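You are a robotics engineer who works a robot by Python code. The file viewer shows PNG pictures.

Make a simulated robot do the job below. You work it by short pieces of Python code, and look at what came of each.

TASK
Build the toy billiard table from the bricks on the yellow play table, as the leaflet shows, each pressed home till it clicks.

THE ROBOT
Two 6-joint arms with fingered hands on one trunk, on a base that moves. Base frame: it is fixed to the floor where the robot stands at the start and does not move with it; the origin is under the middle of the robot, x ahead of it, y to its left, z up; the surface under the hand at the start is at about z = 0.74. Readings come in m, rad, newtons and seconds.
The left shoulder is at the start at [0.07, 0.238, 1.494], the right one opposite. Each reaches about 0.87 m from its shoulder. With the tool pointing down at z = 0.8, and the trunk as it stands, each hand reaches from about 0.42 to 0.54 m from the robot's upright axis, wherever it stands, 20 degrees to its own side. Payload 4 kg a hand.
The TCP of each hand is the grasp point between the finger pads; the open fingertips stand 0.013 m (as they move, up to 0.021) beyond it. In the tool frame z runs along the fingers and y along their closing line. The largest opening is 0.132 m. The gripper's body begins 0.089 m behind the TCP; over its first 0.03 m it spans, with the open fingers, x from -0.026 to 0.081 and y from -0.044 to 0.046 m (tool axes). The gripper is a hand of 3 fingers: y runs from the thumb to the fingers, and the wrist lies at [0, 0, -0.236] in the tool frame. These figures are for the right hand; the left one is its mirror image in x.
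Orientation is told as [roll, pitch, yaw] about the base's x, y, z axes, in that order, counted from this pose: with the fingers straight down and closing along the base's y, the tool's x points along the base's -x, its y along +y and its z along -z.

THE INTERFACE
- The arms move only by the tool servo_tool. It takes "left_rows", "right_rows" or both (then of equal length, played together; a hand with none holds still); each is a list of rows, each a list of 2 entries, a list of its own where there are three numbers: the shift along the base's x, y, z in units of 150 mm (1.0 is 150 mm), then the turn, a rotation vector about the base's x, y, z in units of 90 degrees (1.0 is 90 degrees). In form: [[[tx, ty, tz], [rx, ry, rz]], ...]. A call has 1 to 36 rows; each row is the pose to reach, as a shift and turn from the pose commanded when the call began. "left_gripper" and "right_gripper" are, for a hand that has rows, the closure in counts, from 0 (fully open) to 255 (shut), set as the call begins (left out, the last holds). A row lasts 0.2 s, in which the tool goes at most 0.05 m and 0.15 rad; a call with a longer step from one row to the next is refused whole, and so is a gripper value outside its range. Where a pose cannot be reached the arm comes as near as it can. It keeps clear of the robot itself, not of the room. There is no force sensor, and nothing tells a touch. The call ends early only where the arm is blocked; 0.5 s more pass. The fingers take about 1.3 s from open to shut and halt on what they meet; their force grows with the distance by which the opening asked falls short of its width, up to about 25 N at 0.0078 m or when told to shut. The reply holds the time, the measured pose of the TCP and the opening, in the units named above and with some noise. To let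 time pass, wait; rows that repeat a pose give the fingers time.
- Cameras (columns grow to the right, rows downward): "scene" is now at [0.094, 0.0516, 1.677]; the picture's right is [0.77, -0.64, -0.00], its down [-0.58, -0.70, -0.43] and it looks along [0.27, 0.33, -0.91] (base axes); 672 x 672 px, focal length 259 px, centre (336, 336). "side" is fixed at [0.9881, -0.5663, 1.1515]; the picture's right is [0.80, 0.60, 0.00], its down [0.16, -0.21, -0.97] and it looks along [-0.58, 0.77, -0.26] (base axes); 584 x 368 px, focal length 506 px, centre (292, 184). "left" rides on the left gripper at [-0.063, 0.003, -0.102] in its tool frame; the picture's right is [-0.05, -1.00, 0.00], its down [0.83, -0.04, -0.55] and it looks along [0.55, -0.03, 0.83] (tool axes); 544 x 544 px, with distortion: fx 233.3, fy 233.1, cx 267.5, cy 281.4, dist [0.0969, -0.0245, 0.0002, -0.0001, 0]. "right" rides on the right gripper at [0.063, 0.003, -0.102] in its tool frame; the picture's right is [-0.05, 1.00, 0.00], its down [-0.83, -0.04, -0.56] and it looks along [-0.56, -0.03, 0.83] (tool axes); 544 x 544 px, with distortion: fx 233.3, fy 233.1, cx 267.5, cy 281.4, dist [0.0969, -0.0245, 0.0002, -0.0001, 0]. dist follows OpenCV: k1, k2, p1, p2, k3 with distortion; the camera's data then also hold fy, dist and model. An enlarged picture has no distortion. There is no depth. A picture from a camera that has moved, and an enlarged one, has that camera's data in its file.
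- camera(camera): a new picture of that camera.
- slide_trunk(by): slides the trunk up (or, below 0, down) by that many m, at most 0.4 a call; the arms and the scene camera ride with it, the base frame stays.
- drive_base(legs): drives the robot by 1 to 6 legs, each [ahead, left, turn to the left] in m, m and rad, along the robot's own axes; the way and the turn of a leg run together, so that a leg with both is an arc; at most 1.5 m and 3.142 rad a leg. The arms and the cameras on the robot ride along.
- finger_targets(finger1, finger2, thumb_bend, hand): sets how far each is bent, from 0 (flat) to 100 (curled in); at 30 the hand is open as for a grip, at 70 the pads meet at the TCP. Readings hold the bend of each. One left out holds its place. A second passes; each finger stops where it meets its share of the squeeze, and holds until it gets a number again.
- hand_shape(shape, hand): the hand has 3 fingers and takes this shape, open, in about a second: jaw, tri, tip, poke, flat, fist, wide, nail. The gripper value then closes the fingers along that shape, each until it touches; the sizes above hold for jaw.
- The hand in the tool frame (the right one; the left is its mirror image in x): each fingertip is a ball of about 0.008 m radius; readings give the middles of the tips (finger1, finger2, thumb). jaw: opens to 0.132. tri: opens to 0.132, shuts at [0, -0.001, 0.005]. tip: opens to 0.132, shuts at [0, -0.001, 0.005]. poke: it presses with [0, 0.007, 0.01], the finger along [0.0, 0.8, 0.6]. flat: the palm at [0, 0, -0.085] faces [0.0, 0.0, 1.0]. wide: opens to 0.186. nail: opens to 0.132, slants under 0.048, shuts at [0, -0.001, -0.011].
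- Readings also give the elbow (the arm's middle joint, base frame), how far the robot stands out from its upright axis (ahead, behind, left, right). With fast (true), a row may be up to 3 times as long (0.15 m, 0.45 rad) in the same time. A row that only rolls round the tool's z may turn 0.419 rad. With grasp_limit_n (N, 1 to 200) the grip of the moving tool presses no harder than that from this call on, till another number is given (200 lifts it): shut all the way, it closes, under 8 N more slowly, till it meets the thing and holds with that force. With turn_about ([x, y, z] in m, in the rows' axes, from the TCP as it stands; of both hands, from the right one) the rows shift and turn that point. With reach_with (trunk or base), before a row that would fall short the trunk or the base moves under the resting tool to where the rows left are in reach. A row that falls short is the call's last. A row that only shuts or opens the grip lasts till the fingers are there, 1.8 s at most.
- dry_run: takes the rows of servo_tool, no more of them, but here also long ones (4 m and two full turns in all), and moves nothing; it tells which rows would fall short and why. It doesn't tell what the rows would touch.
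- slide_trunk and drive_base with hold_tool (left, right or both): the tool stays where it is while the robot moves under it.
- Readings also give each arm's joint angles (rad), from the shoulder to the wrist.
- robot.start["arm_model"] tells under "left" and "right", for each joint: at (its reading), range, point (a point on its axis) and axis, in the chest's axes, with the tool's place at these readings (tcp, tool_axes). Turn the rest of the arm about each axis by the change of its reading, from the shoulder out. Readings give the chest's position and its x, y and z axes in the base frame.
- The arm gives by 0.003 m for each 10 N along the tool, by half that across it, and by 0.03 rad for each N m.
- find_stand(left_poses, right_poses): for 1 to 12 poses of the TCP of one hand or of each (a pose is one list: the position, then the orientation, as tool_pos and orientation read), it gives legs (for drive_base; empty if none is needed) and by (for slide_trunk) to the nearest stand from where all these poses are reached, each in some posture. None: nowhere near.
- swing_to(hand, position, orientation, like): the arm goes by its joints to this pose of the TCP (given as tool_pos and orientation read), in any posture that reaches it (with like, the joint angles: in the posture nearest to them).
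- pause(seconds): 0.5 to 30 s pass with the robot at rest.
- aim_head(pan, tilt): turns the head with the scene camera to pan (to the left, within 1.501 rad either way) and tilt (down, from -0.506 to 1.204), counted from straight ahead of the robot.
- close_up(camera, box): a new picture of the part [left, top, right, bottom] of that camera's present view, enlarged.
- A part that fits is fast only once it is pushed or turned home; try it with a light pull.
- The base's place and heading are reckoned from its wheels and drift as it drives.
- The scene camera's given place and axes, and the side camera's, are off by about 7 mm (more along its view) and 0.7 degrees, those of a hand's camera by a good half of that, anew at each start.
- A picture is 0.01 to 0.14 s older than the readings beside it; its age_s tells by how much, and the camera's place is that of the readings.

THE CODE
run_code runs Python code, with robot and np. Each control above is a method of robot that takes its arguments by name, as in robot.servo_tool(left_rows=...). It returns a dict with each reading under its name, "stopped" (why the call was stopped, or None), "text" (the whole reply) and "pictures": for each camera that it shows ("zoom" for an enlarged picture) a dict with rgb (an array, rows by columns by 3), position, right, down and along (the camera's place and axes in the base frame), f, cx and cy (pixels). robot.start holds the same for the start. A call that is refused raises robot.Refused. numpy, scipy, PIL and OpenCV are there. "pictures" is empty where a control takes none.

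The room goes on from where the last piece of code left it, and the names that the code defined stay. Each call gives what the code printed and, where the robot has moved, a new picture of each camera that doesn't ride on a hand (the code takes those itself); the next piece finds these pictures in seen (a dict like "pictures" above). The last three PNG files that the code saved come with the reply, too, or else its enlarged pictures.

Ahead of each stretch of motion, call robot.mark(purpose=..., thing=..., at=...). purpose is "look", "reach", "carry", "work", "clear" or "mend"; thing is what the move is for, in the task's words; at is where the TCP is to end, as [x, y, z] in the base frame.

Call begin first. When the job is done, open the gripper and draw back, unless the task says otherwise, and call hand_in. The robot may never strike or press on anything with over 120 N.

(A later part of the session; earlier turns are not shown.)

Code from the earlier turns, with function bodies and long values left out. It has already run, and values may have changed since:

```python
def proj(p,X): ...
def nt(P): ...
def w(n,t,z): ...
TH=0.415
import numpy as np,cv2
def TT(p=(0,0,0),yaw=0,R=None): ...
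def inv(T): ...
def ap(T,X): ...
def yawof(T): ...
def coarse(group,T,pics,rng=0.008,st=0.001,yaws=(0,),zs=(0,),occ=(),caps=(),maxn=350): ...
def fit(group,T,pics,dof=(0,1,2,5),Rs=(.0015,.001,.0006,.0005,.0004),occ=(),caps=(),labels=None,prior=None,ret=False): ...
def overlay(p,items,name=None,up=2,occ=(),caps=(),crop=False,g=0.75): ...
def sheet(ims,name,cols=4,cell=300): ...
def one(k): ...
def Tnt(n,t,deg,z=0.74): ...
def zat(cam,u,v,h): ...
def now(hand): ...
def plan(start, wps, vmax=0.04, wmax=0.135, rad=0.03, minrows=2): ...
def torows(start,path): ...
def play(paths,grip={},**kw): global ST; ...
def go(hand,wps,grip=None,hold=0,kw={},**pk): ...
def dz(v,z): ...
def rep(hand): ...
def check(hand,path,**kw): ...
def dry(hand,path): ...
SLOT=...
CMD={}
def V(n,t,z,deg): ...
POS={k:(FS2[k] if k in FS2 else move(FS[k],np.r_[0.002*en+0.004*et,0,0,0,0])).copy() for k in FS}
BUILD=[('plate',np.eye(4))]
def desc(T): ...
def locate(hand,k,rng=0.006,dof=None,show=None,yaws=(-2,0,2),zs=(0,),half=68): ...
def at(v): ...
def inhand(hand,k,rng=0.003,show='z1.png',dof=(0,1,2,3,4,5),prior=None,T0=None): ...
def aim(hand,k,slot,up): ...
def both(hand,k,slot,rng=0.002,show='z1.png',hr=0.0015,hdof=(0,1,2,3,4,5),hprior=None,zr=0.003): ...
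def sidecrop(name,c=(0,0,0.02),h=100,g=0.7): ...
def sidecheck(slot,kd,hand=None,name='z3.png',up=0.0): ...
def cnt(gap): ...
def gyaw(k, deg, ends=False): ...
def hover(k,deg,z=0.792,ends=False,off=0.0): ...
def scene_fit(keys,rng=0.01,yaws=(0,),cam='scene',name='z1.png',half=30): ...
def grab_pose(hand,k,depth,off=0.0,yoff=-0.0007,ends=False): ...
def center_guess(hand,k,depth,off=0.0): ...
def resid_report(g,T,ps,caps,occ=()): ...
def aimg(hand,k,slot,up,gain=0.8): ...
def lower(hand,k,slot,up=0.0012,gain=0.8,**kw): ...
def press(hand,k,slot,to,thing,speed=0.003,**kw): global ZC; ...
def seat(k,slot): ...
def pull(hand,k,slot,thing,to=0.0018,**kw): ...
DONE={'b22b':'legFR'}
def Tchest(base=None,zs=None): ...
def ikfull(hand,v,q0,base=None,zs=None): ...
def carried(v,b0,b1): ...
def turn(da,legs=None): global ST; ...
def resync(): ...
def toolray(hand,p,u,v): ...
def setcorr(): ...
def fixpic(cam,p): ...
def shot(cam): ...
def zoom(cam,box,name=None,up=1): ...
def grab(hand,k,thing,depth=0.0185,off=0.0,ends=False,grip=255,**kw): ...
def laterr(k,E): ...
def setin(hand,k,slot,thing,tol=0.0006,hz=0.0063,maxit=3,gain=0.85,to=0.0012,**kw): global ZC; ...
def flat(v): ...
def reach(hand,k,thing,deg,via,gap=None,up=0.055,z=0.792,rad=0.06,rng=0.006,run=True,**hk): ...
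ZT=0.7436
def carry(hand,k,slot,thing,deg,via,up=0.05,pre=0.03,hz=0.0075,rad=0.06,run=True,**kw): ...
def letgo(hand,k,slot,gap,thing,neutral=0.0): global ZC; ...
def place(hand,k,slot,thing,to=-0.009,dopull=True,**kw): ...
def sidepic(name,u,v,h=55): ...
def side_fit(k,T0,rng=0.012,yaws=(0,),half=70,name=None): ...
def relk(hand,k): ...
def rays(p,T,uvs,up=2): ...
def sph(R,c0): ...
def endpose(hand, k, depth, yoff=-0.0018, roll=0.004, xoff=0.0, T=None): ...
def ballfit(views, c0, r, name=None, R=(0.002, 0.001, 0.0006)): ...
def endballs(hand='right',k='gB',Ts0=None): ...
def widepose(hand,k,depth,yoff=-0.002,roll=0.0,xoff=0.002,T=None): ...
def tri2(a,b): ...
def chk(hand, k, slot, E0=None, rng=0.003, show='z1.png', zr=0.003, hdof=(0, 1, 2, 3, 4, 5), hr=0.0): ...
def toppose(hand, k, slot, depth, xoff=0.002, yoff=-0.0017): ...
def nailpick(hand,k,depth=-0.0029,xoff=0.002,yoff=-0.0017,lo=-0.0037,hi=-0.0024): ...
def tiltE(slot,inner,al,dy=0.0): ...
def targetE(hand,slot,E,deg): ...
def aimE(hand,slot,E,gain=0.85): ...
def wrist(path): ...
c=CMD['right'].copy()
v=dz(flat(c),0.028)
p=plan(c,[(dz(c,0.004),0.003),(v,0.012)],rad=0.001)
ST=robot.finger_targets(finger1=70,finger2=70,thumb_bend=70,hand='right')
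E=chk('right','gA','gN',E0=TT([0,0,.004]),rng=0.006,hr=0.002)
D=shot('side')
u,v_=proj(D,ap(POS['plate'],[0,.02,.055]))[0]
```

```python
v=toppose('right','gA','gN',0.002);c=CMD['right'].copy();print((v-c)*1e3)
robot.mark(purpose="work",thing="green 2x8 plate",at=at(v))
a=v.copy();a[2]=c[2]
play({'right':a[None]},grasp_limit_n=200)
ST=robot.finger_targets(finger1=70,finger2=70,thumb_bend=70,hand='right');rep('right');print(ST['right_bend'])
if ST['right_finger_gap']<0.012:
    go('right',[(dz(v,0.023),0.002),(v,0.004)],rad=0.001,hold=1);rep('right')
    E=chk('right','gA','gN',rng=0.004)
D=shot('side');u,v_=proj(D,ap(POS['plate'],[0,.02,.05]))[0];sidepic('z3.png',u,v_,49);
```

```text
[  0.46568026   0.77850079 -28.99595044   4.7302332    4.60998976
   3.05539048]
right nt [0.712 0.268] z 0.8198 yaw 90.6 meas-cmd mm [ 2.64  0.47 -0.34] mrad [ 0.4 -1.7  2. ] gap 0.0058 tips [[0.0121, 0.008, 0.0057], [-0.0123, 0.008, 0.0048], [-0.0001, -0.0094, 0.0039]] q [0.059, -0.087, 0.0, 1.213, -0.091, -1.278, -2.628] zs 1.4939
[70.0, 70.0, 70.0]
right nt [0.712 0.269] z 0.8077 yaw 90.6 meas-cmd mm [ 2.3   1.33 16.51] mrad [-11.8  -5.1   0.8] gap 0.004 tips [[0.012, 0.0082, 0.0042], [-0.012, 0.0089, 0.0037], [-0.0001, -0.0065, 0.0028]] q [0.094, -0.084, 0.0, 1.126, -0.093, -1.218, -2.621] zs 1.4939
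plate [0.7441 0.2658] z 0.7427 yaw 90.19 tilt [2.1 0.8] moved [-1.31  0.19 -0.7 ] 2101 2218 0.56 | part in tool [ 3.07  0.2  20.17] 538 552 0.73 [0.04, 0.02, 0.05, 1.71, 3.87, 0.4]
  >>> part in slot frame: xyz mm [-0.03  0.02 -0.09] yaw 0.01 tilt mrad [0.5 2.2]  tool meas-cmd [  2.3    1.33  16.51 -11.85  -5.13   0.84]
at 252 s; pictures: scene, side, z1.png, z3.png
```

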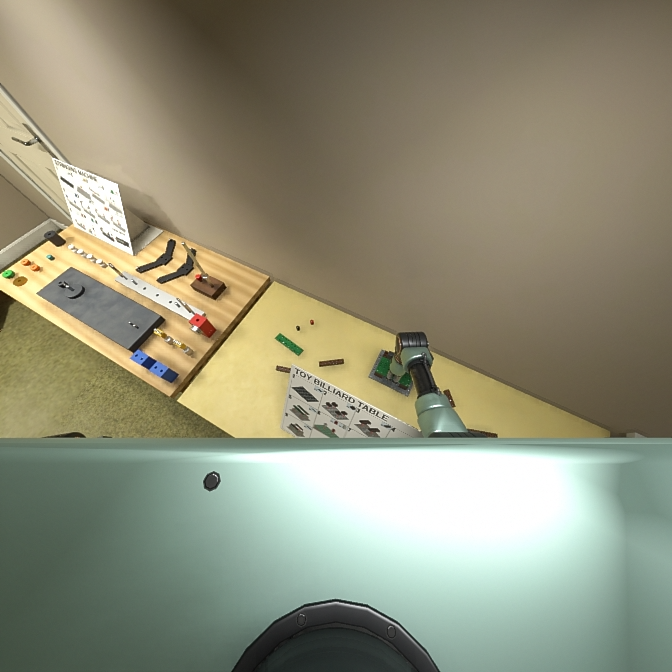

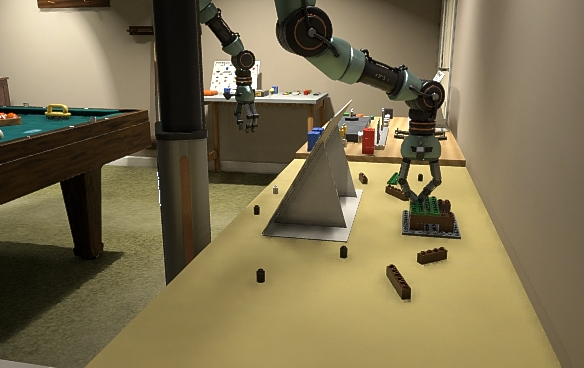

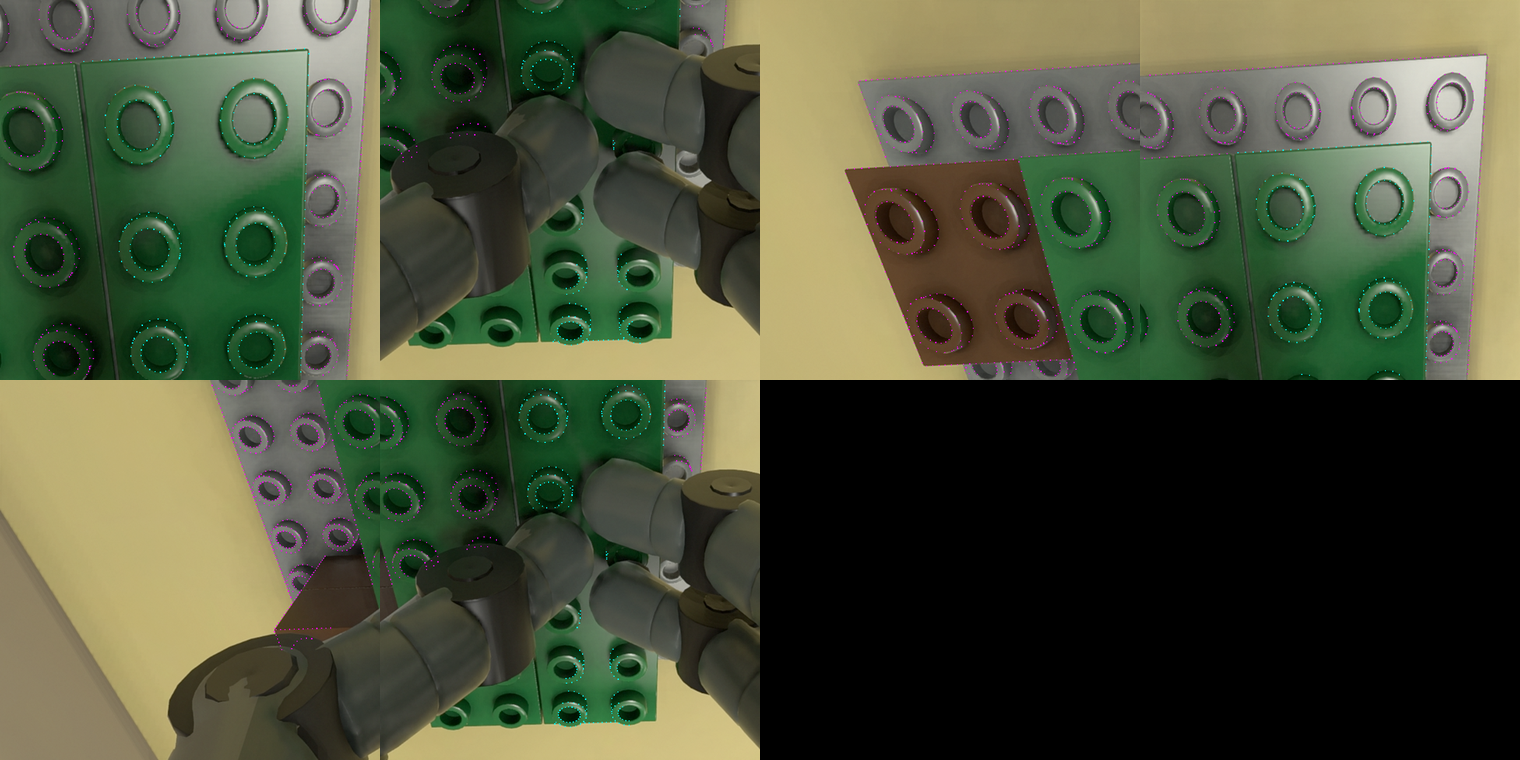

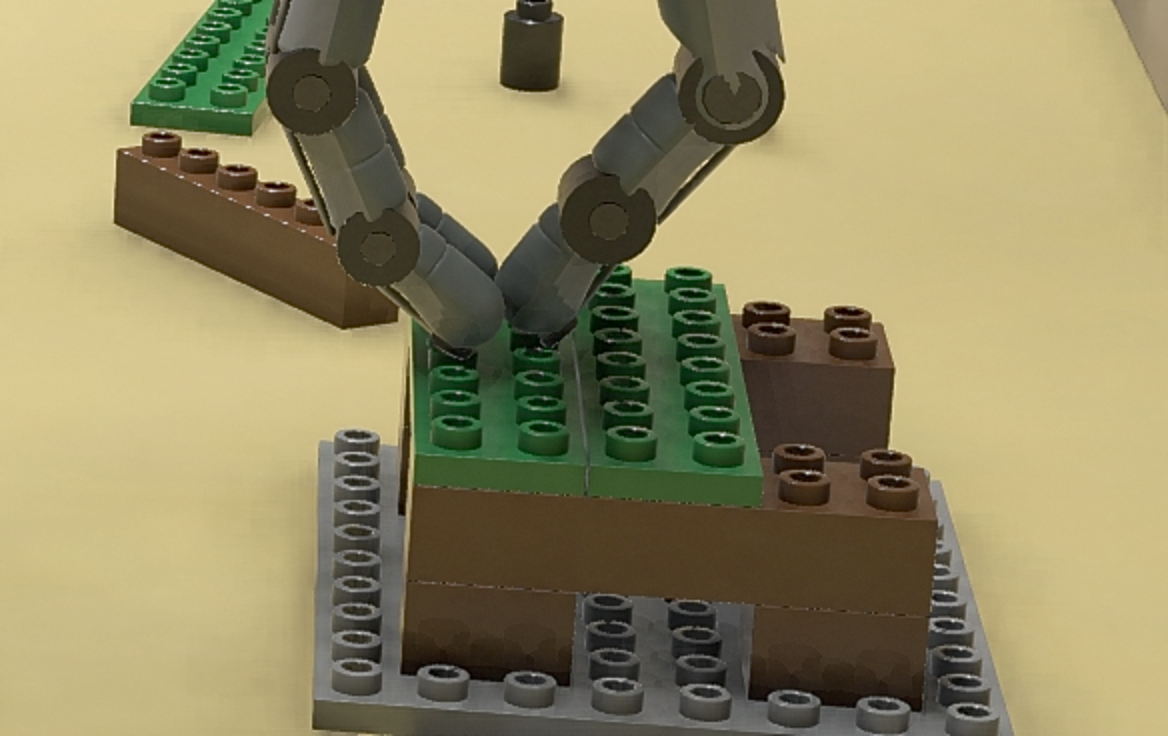

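```python
c=CMD['right'].copy();v=dz(flat(c),0.036);robot.mark(purpose="clear",thing="green 2x8 plate",at=at(v))
go('right',[(v,0.012)])
E=chk('right','gA','gN',rng=0.006,show=None);seat('gA','gN')
BUILD.append(('g',SLOT['gN']));DONE['gA']='gN'
pr=plan(CMD['right'],[V(0.69,0.07,0.86,60),V(0.585,-0.02,0.88,28)],rad=0.06);check('right',pr)
l=CMD['left'].copy();l[5]+=np.radians(90.4);pl=plan(CMD['left'],[l]);print(len(pr),len(pl));dry('left',pl)
print(robot.find_stand(left_poses=[[*w(0.315,0.445,0.762),0,0,TH-np.pi]],right_poses=[[*w(0.315,0.254,0.762),0,0,TH]])['text'])
```

```text
plate [0.7443 0.2649] z 0.7432 yaw 90.36 tilt [0.6 1.3] moved [ 0.5  -0.71  0.54] 2303 2393 0.59 | part in tool [ 2.39 -2.19 38.44] 565 573 0.68 [0.04, 0.02, 0.05, 1.64, 3.74, 0.38]
  >>> part in slot frame: xyz mm [-0.01  0.03 -0.05] yaw -0.01 tilt mrad [0.9 0.9]  tool meas-cmd [ 0.85 -1.08 -0.71 -3.7  -0.42  3.19]
  seat: z -0.06 mm tilt [1.1 3.3] 620 0.57
check right rows 11 ik err 0.000 arm clr 0.061 hand clr 0.055 qmin [-0.82 -0.07  1.31] qmax [0.01 0.68 1.9 ]
11 14
every row is in reach
left fingertips at the last pose, as now bent (base frame): [[-0.2, 0.822, 0.865], [-0.222, 0.83, 0.865], [-0.231, 0.764, 0.866]]
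legs: None
by: None
at 253 s; pictures: scene, side, 1411_zoom.png, 1412_zoom.png, 1413_zoom.png
```

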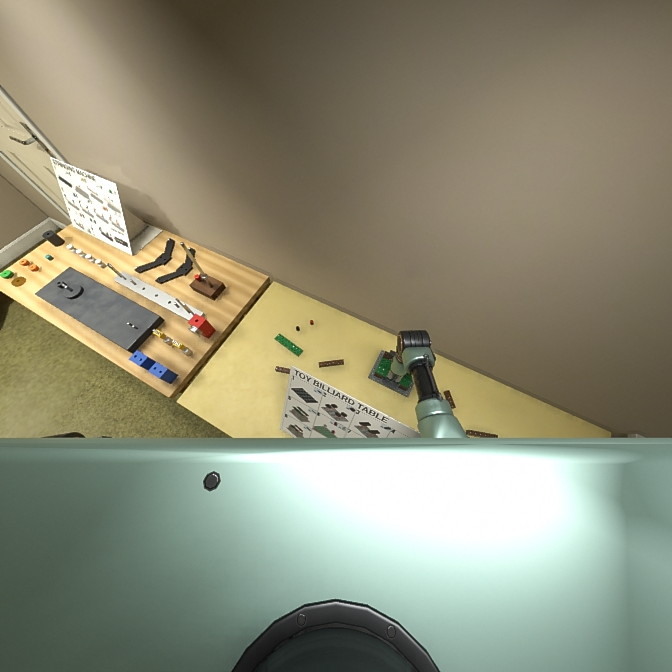

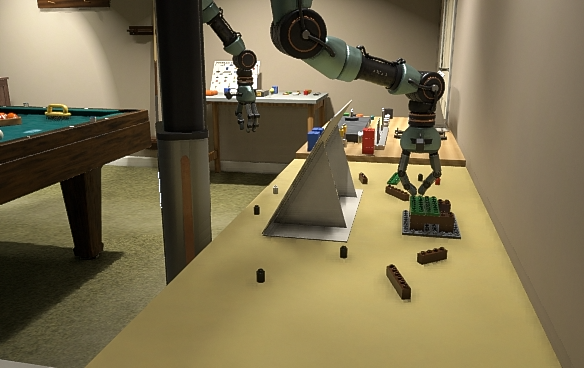

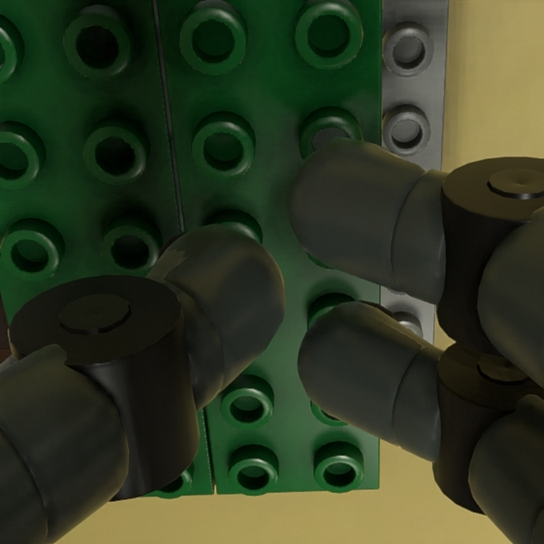

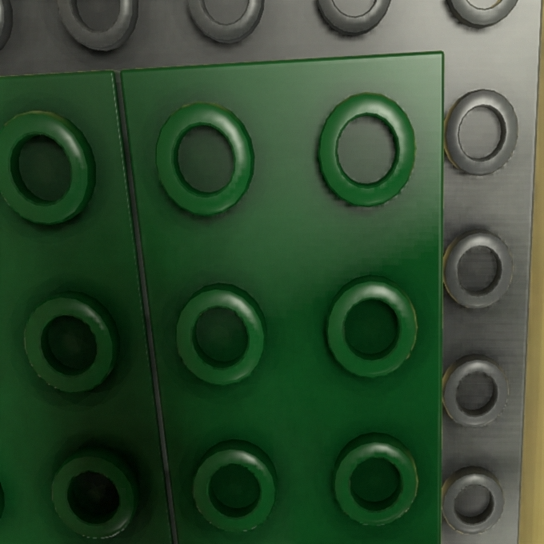

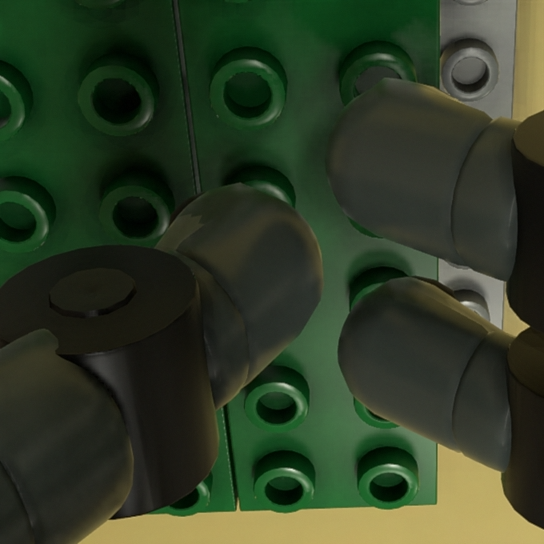

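```python
robot.mark(purpose="reach",thing="green 2x8 plate",at=at(hover('gC',-98,0.741)))
ST=robot.hand_shape(shape='nail',hand='left')
play({'right':pr,'left':pl},{'left':cnt(0.031)})
turn(-0.975);ST=robot.pause(seconds=0.5);resync()
o=scene_fit(['plate','gC','red','k3','b14b','b16b'],rng=0.016,yaws=(-1,0,1));rep('left')
```

```text
left meas-carried [ 7.5 -0.7 -0.5  5.9  7.3 -3.3]
right meas-carried [ 6.7  0.2 -1.4 -4.9 -8.3 -3.2]
base [0.257 0.248] heading -26.9 zs 1.4942
left resync [-0.5  0.2 -0.5  6.4  7.   0.6] reading-cam [-0.9 -0.8 -0.2]
right resync [ 0.4  0.1 -1.4 -5.1 -7.9  0.6] reading-cam [-0.5 -1.6  0.9]
scene plate [0.738  0.2684] z 0.7428 yaw 90.97 tilt [0. 0.] vs POS nt [-0.006  0.003] 2.03 5214 5394 0.75
scene gC [0.6552 0.663 ] z 0.7428 yaw 81.37 tilt [0. 0.] vs POS nt [ 0.007 -0.021] 0.21 63 1297 1.05
scene red [0.7705 0.6494] z 0.7428 yaw 0.00 tilt [0. 0.] vs POS nt [-0.006 -0.006] 3.16 153 157 0.81
scene k3 [0.7192 0.6842] z 0.7428 yaw 0.00 tilt [0. 0.] vs POS nt [-0.005 -0.006] 3.5 144 157 0.89
numpy/_core/fromnumeric.py:3860: RuntimeWarning: Mean of empty slice.
  return _methods._mean(a, axis=axis, dtype=dtype,
numpy/_core/_methods.py:144: RuntimeWarning: invalid value encountered in scalar divide
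  ret = ret.dtype.type(ret / rcount)
scene b14b [0.5572 0.6228] z 0.7428 yaw 107.28 tilt [0. 0.] vs POS nt [ 0.008 -0.015] -0.0 0 462 0.35
scene b16b [0.6539 0.4924] z 0.7428 yaw 126.26 tilt [0. 0.] vs POS nt [-0.006 -0.003] 2.74 593 653 0.44
left nt [0.647 0.686] z 0.8695 yaw -97.4 meas-cmd mm [ 0.    0.   -0.47] mrad [6.4 7.  0. ] gap 0.0328 tips [[-0.0123, 0.0255, -0.0111], [0.0121, 0.0247, -0.0097], [0.0, -0.0248, -0.0117]] q [-0.834, 1.018, 0.0, 1.456, 1.121, -0.679, 0.199] zs 1.4942
at 261 s; pictures: scene, side, z1.png
```

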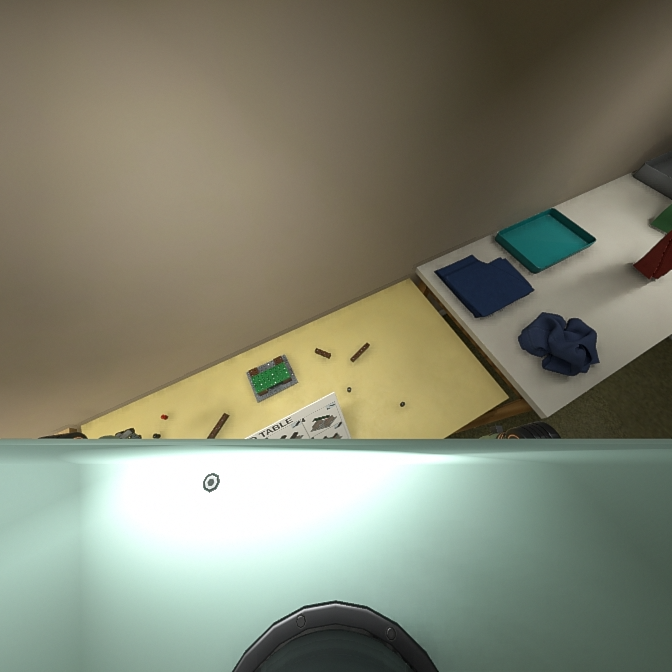

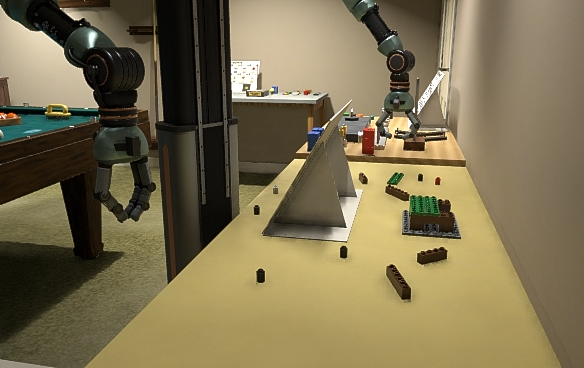

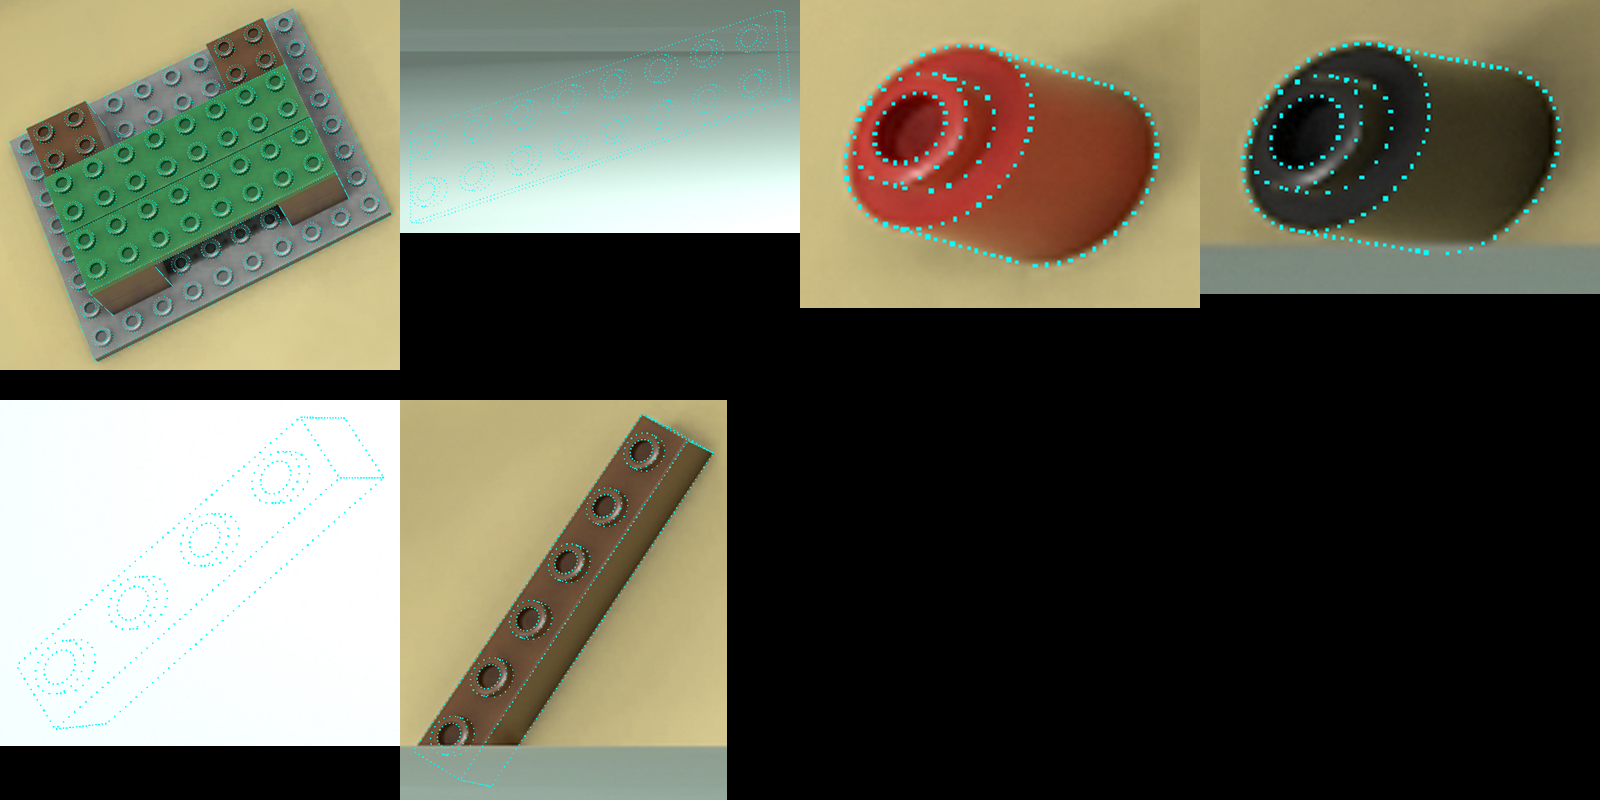

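```python
POS['plate']=Tnt(0.743,0.2745,90.9,ZT)
POS['gC']=TT([*POS['gC'][:2,3],ZT],yawof(POS['gC']))
v=hover('gC',-98,0.762);v[3:5]=[-0.003,-0.003];p=plan(CMD['left'],[(dz(v,0.03),0.03),(v,0.012)],rad=0.01);check('left',p)
robot.mark(purpose="reach",thing="green 2x8 plate",at=at(dz(v,-0.021)))
play({'left':np.vstack([p,p[-1:]])});rep('left')
locate('left','gC',0.006,show='z2.png',zs=(-.002,0,.002),dof=(0,1,2,3,4,5));relk('left','gC')
D=shot('side');u,v_=proj(D,POS['gC'][:3,3])[0];ps=sidepic('z3.png',u,v_-8,49)
```

```text
check left rows 7 ik err 0.000 arm clr 0.118 hand clr 0.112 qmin [-0.76  0.65  0.87] qmax [-0.35  0.96  1.4 ]
left nt [0.647 0.684] z 0.7631 yaw -97.9 meas-cmd mm [-0.84 -0.44  1.13] mrad [7.7 8.4 3.8] gap 0.0328 tips [[-0.0123, 0.0255, -0.0111], [0.0121, 0.0247, -0.0097], [0.0, -0.0248, -0.0117]] q [-0.375, 0.649, 0.0, 0.89, 1.012, -0.714, -0.276] zs 1.4941
gC [0.6479 0.6868] z 0.7445 yaw 82.02 tilt [0.2 1.6] moved [-1.1  2.1  0.9] 2.48 {'n': 1121, 'N': 1162, 'sg': 0.82, 'sd': [0.02, 0.02, 0.05, 1.04, 2.38, 0.28]}
  part in tool: mm [ 2.37  0.35 18.6 ] up mrad [7.  4.6] yaw 179.93
at 263 s; pictures: scene, side, z2.png, z3.png
```

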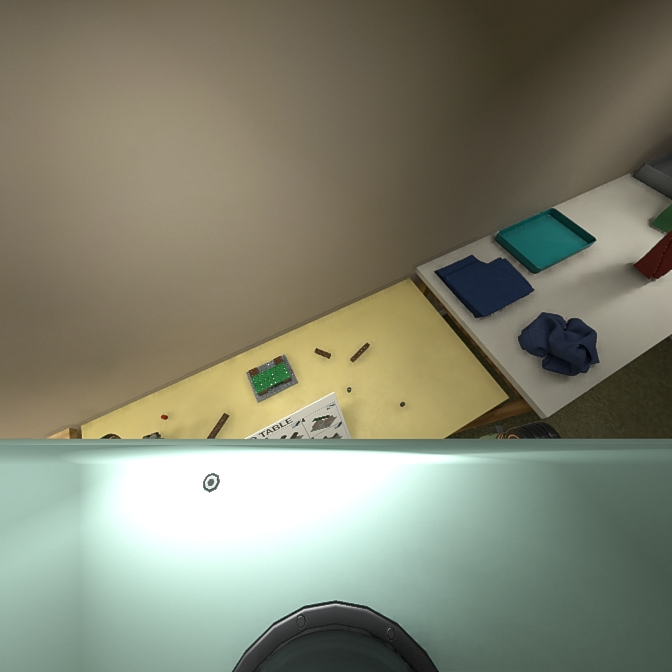

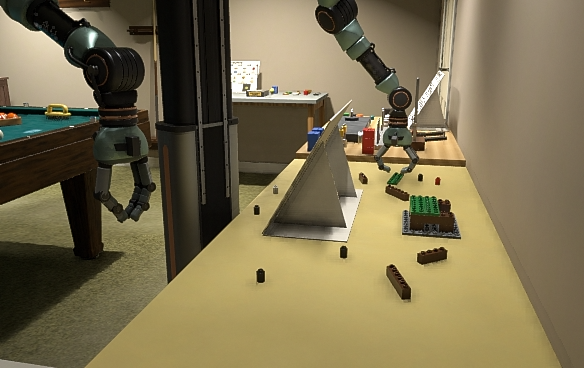

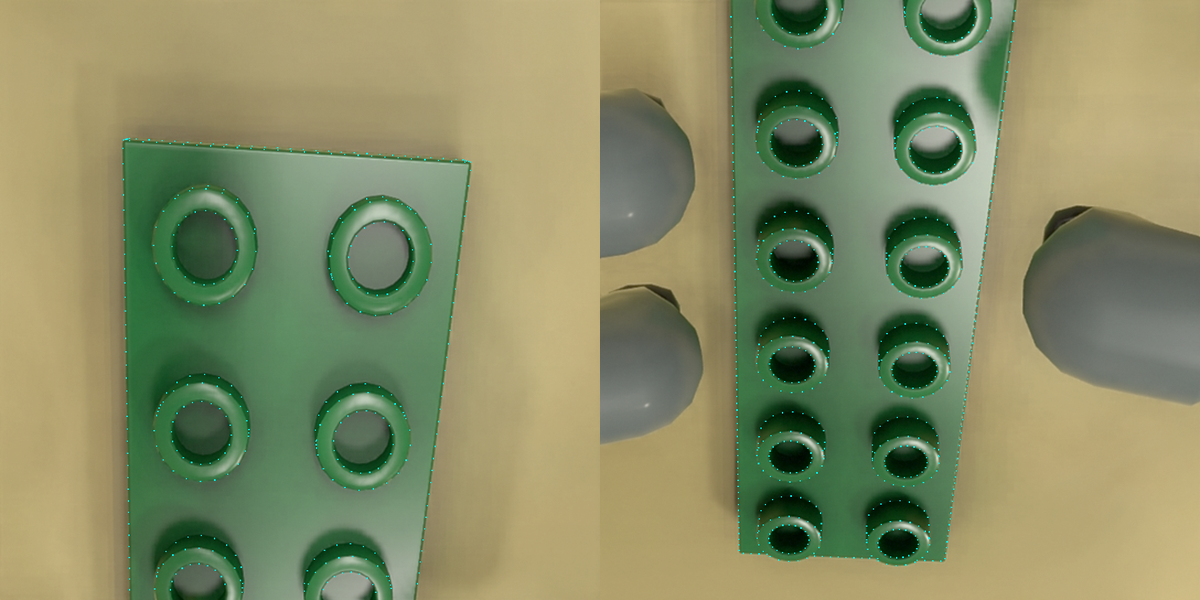

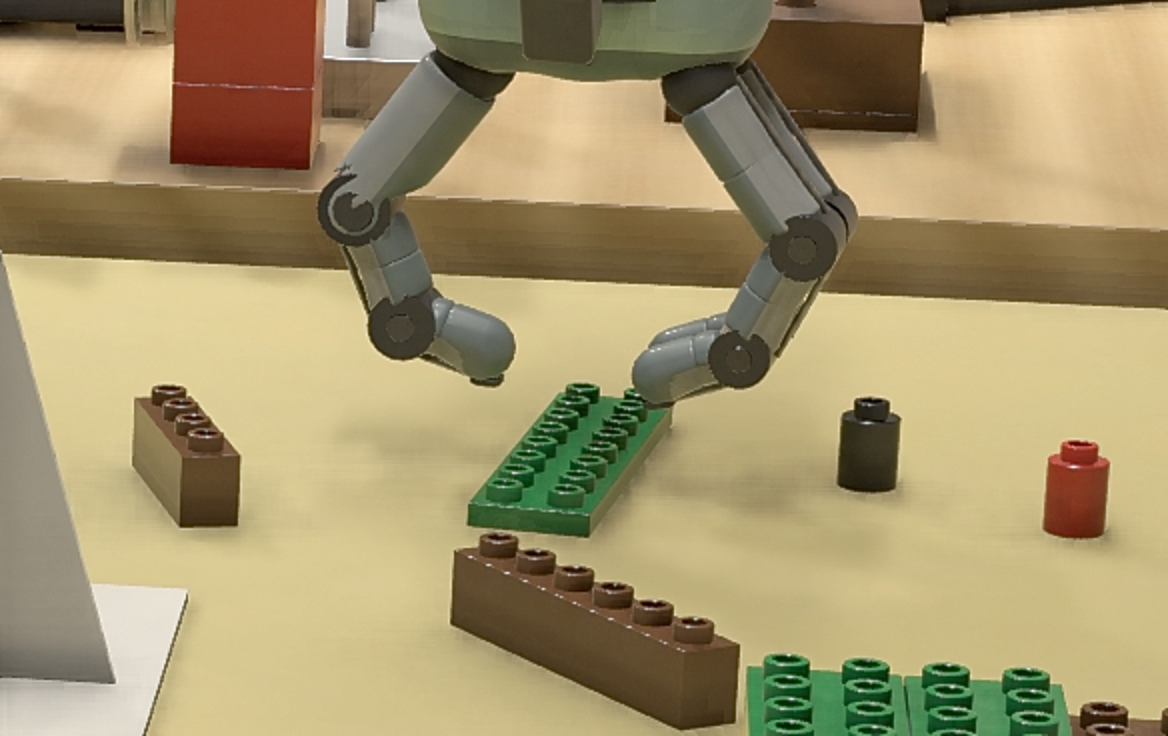

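```python
Tt=now('left');Th=POS['gC'];p=shot('left');u,v_=proj(p,ap(Tt,[0,0,-.015]))[0];ph=zat('left',u,v_,90)
Ts=TT(Th[:3,3]+[0,0,0],yawof(Th));Ts[2,3]=0.74
Ts,s=coarse(one('gC'),Ts,[ps],rng=0.02,st=.001);Ts,i=fit(one('gC'),Ts,[ps],dof=(0,1,5),Rs=(.002,.0015,.001,.0008));print(desc(Ts),s,i)
IM=[overlay(ps,[(one('gC'),Ts)],up=3,crop=True)]
for j,r,ah,as_ in ((2,.0092,(110,270),(-70,60)),(0,.0079,(-80,80),(120,260))):
    t=np.array(ST['left_fingertips'][j])+[0,-.0015,-.004];c0=ap(inv(Th),ap(Tt,t))
    c,ims=ballfit([(ph,Th,ah),(ps,Ts,as_)],c0,r,R=(.003,.0015,.001,.0007));IM+=ims
    ct=ap(inv(Tt),ap(Th,c));print('ball',j,'in cam-tool frame',(ct*1e3).round(2),'minus reading',((ct-ST['left_fingertips'][j])*1e3).round(2))
sheet(IM,'z1.png',3,450)
```

```text
[0.6447 0.6922] z 0.7400 yaw 81.52 tilt [0. 0.] 1.8295344058799698 {'n': 1034, 'N': 1195, 'sg': 0.58, 'sd': [0.06, 0.14, 0.0, 0.0, 0.0, 0.99]}
ball 2 in cam-tool frame [ -1.55 -25.12 -15.45] minus reading [-1.55 -0.32 -3.75]
ball 0 in cam-tool frame [-12.77  25.03 -14.58] minus reading [-0.47 -0.47 -3.48]
at 263 s; pictures: z1.png
```

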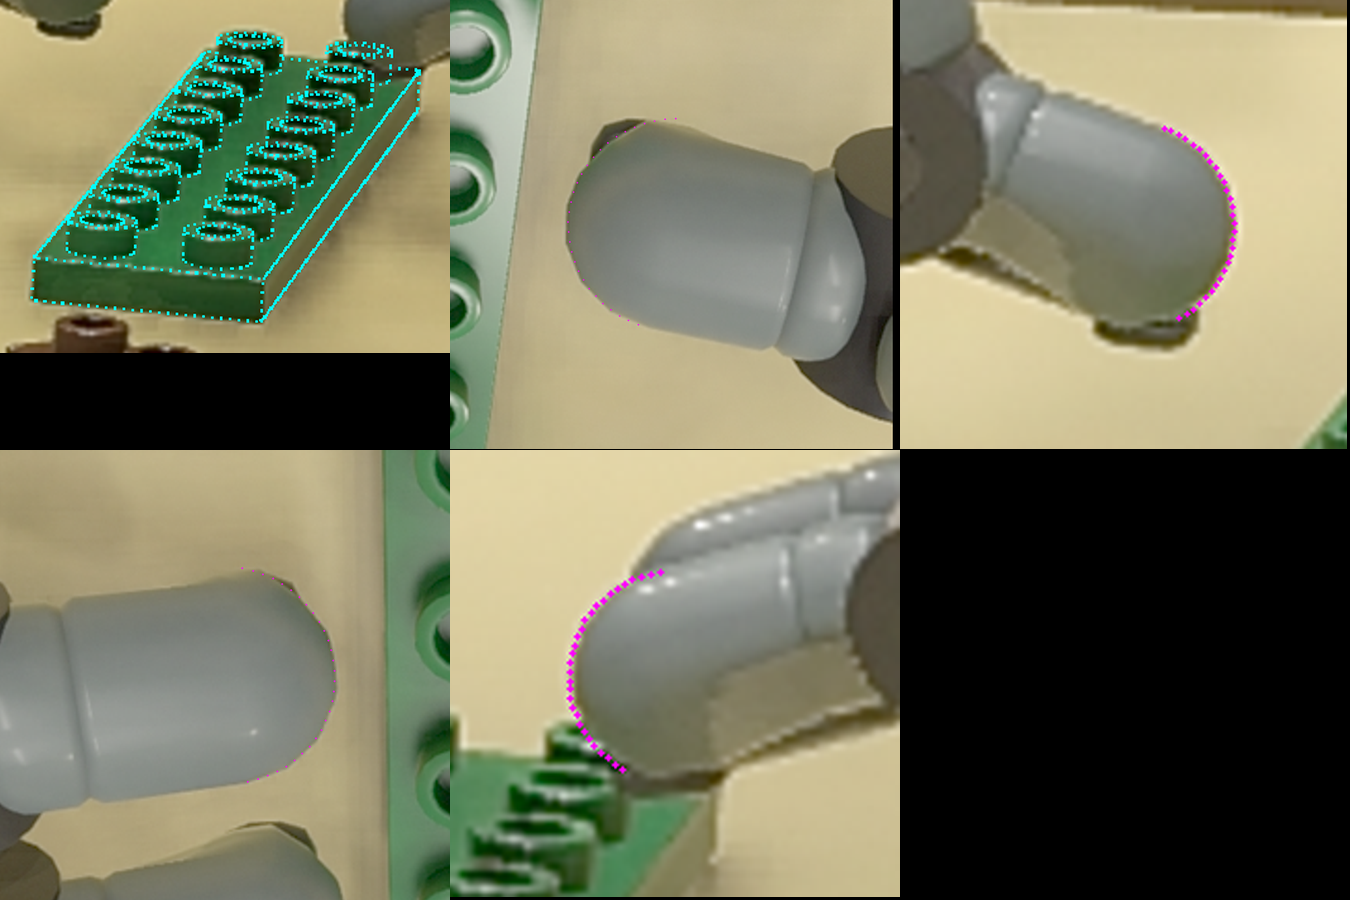

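```python
BIAS={'right':np.array([0.002,-0.0017]),'left':np.array([-0.001,-0.0007])}
if nailpick('left','gC',depth=-0.0028,xoff=-0.001,yoff=-0.0008,lo=-0.0035,hi=-0.0022):
    v=dz(CMD['left'],0.010);robot.mark(purpose="carry",thing="green 2x8 plate",at=at(v))
    go('left',[(v,0.005)],hold=1);rep('left');inhand('left','gC',rng=0.002,show='z1.png')
D=shot('side');u,v_=proj(D,POS['gC'][:3,3])[0];sidepic('z3.png',u,v_-8,49);
```

```text
gC [0.6498 0.6859] z 0.7435 yaw 81.95 tilt [0.  1.7] moved [ 2.1 -0.1 -1.1] 2.65 {'n': 1073, 'N': 1106, 'sg': 0.7, 'sd': [0.02, 0.02, 0.03, 0.77, 1.77, 0.22]}
  part in tool: mm [-1.75 -0.93 -3.32] up mrad [-0.4  3.8] yaw 179.98
left nt [0.65  0.688] z 0.7406 yaw -98.0 meas-cmd mm [ 0.61  0.08 -0.04] mrad [11.2  8.2  3.4] gap 0.026 tips [[-0.012, 0.0197, -0.0107], [0.0112, 0.02, -0.0111], [-0.0006, -0.0238, -0.0123]] q [-0.239, 0.604, 0.0, 0.661, 1.07, -0.681, -0.463] zs 1.4941
gC [0.6497 0.6859] z 0.7435 yaw 82.56 tilt [1.2 1.7] moved [-0.1 -0.1  0.1] 2.39 {'n': 1031, 'N': 1062, 'sg': 0.64, 'sd': [0.02, 0.01, 0.03, 0.73, 1.68, 0.21]}
  part in tool: mm [-1.76 -0.45 -2.97] up mrad [0.  4.5] yaw -179.43
left nt [0.649 0.688] z 0.7502 yaw -98.0 meas-cmd mm [-0.65  0.28 -0.37] mrad [10.7  9.3  3.1] gap 0.0241 tips [[-0.012, 0.0197, -0.0107], [0.0114, 0.0195, -0.0102], [-0.0003, -0.0218, -0.0127]] q [-0.295, 0.627, 0.0, 0.756, 1.052, -0.7, -0.391] zs 1.4941
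in hand gC pos mm [-1.77 -0.26 -1.89] up in tool mrad [ 4.4 24. ] yaw -179.51 2.88 {'n': 1257, 'N': 1283, 'sg': 0.66, 'sd': [0.01, 0.01, 0.02, 0.63, 1.42, 0.18]} | world [0.6488 0.6865] z 0.7521 yaw 82.47 tilt [21.4  2.2]
at 267 s; pictures: scene, side, z1.png, z3.png
```

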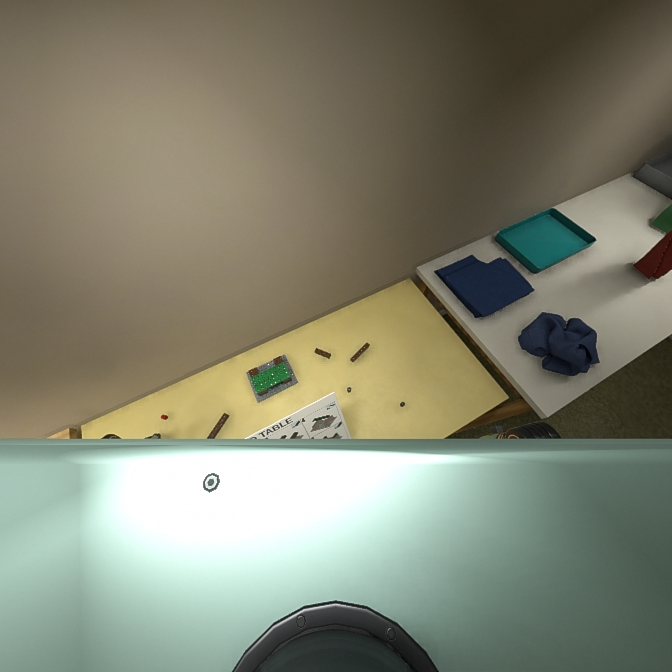

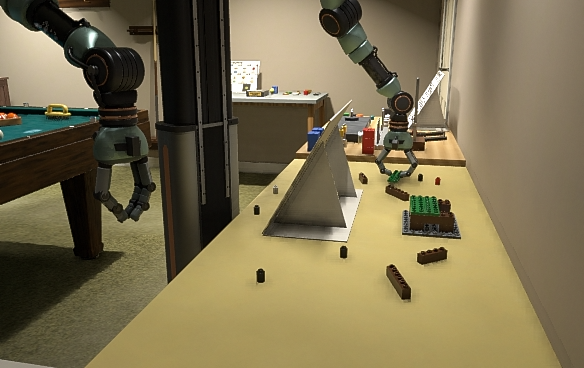

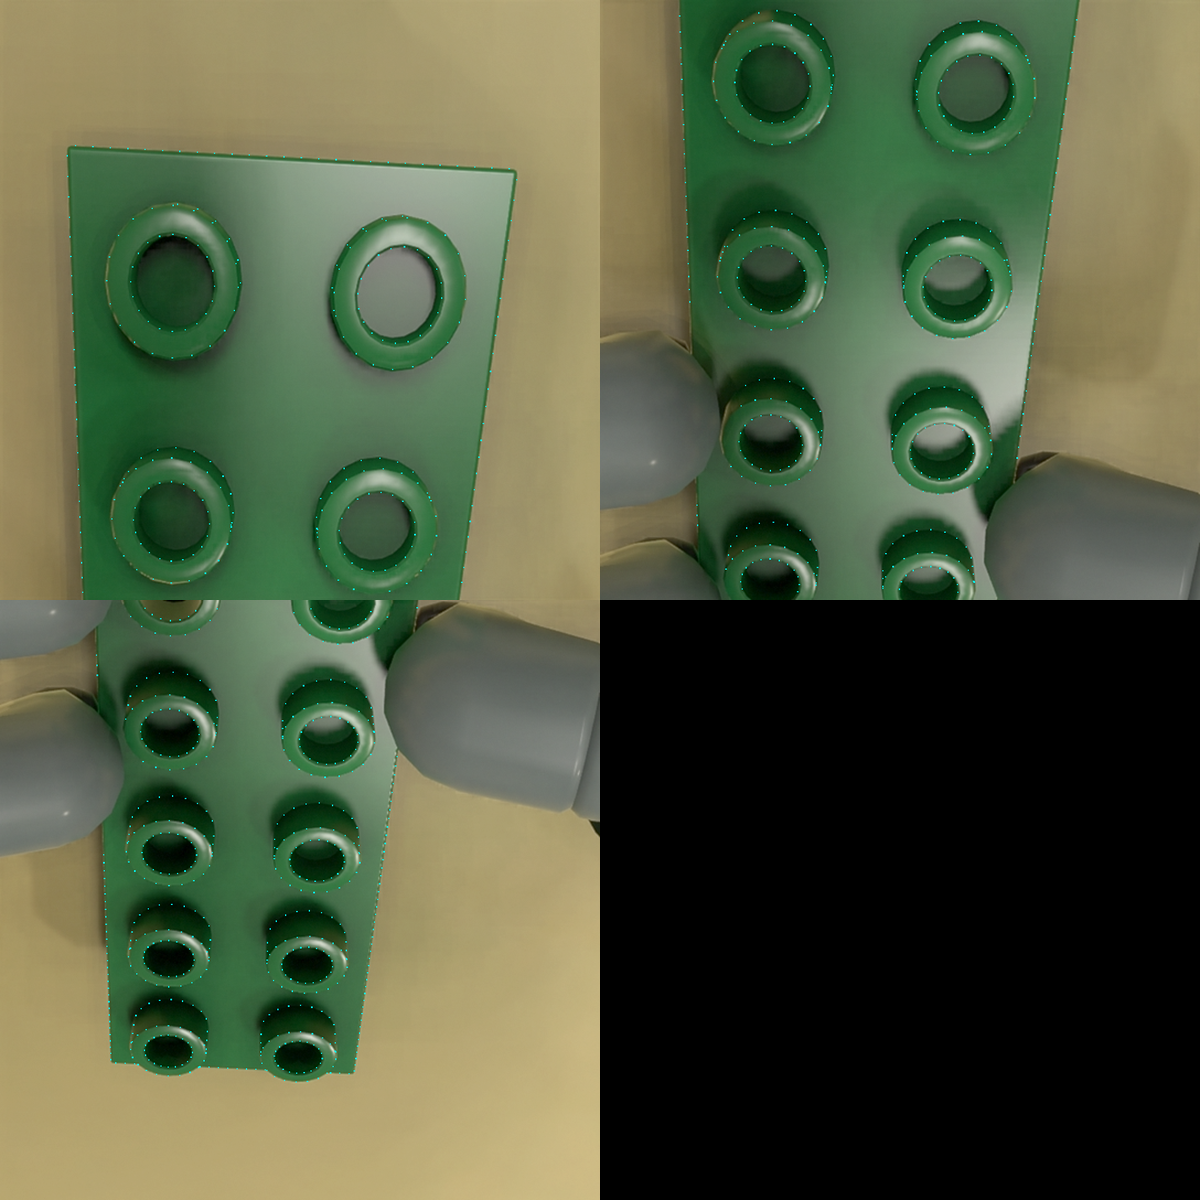

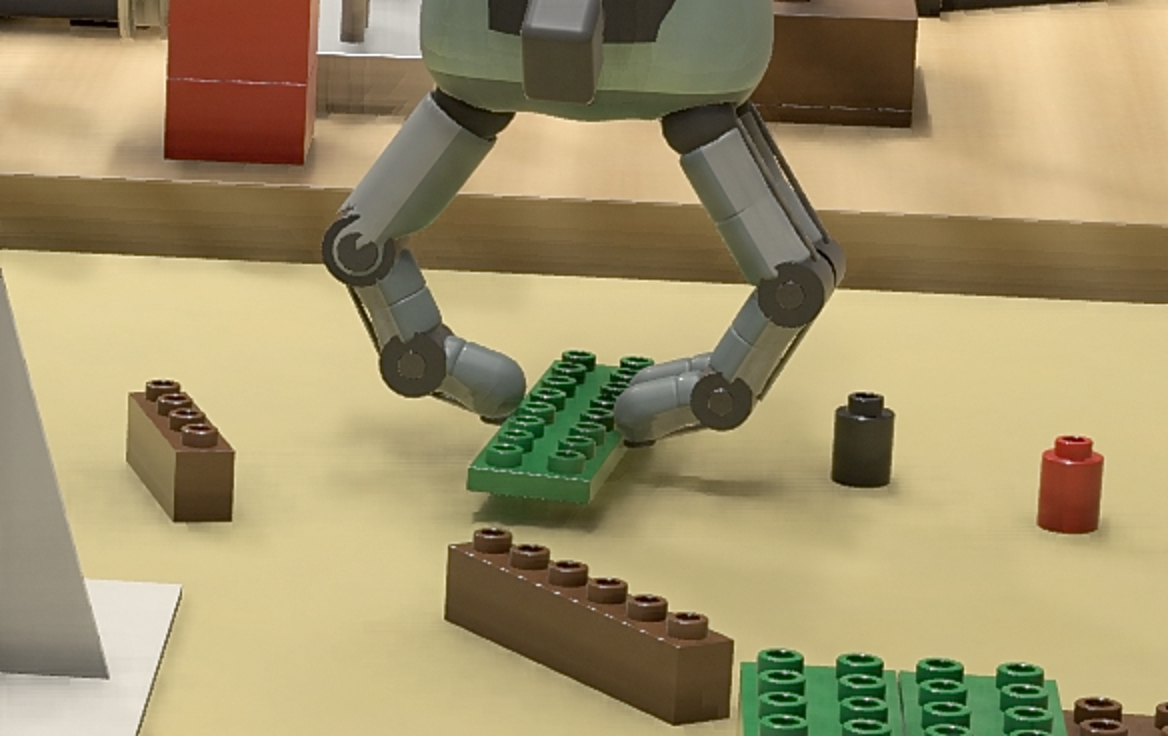

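```python
c=CMD['left'].copy();v=targetE('left','gF',tiltE('gF',0.011,0.07),-90);v[3:5]-=[0.004,0.006];print(nt(v),v)
p=plan(c,[(dz(c,0.05),0.018),V(0.73,0.52,0.835,-94),dz(v,0.028),(v,0.009)],rad=0.05,vmax=0.038,wmax=0.12);check('left',wrist(p))
r=robot.dry_run(left_rows=torows(CMD['left'],p))['text'];print(r)
if r.startswith('every row'):
    robot.mark(purpose="carry",thing="green 2x8 plate",at=at(dz(v,-0.005)))
    play({'left':np.vstack([p,p[-1:]])});rep('left')
    E=both('left','gC','gF',rng=0.005)
    D=shot('side');u,v_=proj(D,ap(POS['plate'],[0,-.02,.05]))[0];sidepic('z3.png',u,v_,49)
```

```text
[0.775 0.277] [ 0.59795099  0.56562719  0.79641079 -0.05003034 -0.00220896 -1.1488009 ]
check left rows 19 ik err 0.000 arm clr 0.084 hand clr 0.108 qmin [-0.49  0.05  0.79] qmax [0.3  0.74 1.36]
every row is in reach
left fingertips at the last pose, as now bent (base frame): [[0.622, 0.562, 0.806], [0.612, 0.584, 0.805], [0.579, 0.556, 0.809]]
left nt [0.775 0.278] z 0.7960 yaw -89.5 meas-cmd mm [-0.69  0.82 -0.38] mrad [ 7.4 10.3  1.9] gap 0.0241 tips [[-0.012, 0.0197, -0.0107], [0.0114, 0.0195, -0.0102], [-0.0003, -0.0218, -0.0127]] q [0.278, 0.052, 0.0, 0.846, 0.068, -1.169, 0.436] zs 1.4935
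plate [0.744  0.2747] z 0.7440 yaw 91.21 tilt [ 1.4 -2.7] moved [0.86 0.6  0.37] 2026 2102 0.74 | held [-1.74 -0.23 -1.67] slip [0.03 0.03 0.21] 1248 1274 0.69 [0.02, 0.01, 0.03, 0.77, 1.39, 0.19]
  >>> part in slot frame: xyz mm [0.85 1.36 8.97] yaw -0.50 tilt mrad [  3.8 -65. ]  tool meas-cmd [-0.69  0.82 -0.38  7.43 10.26  1.87]
at 272 s; pictures: scene, side, z1.png, z3.png
```

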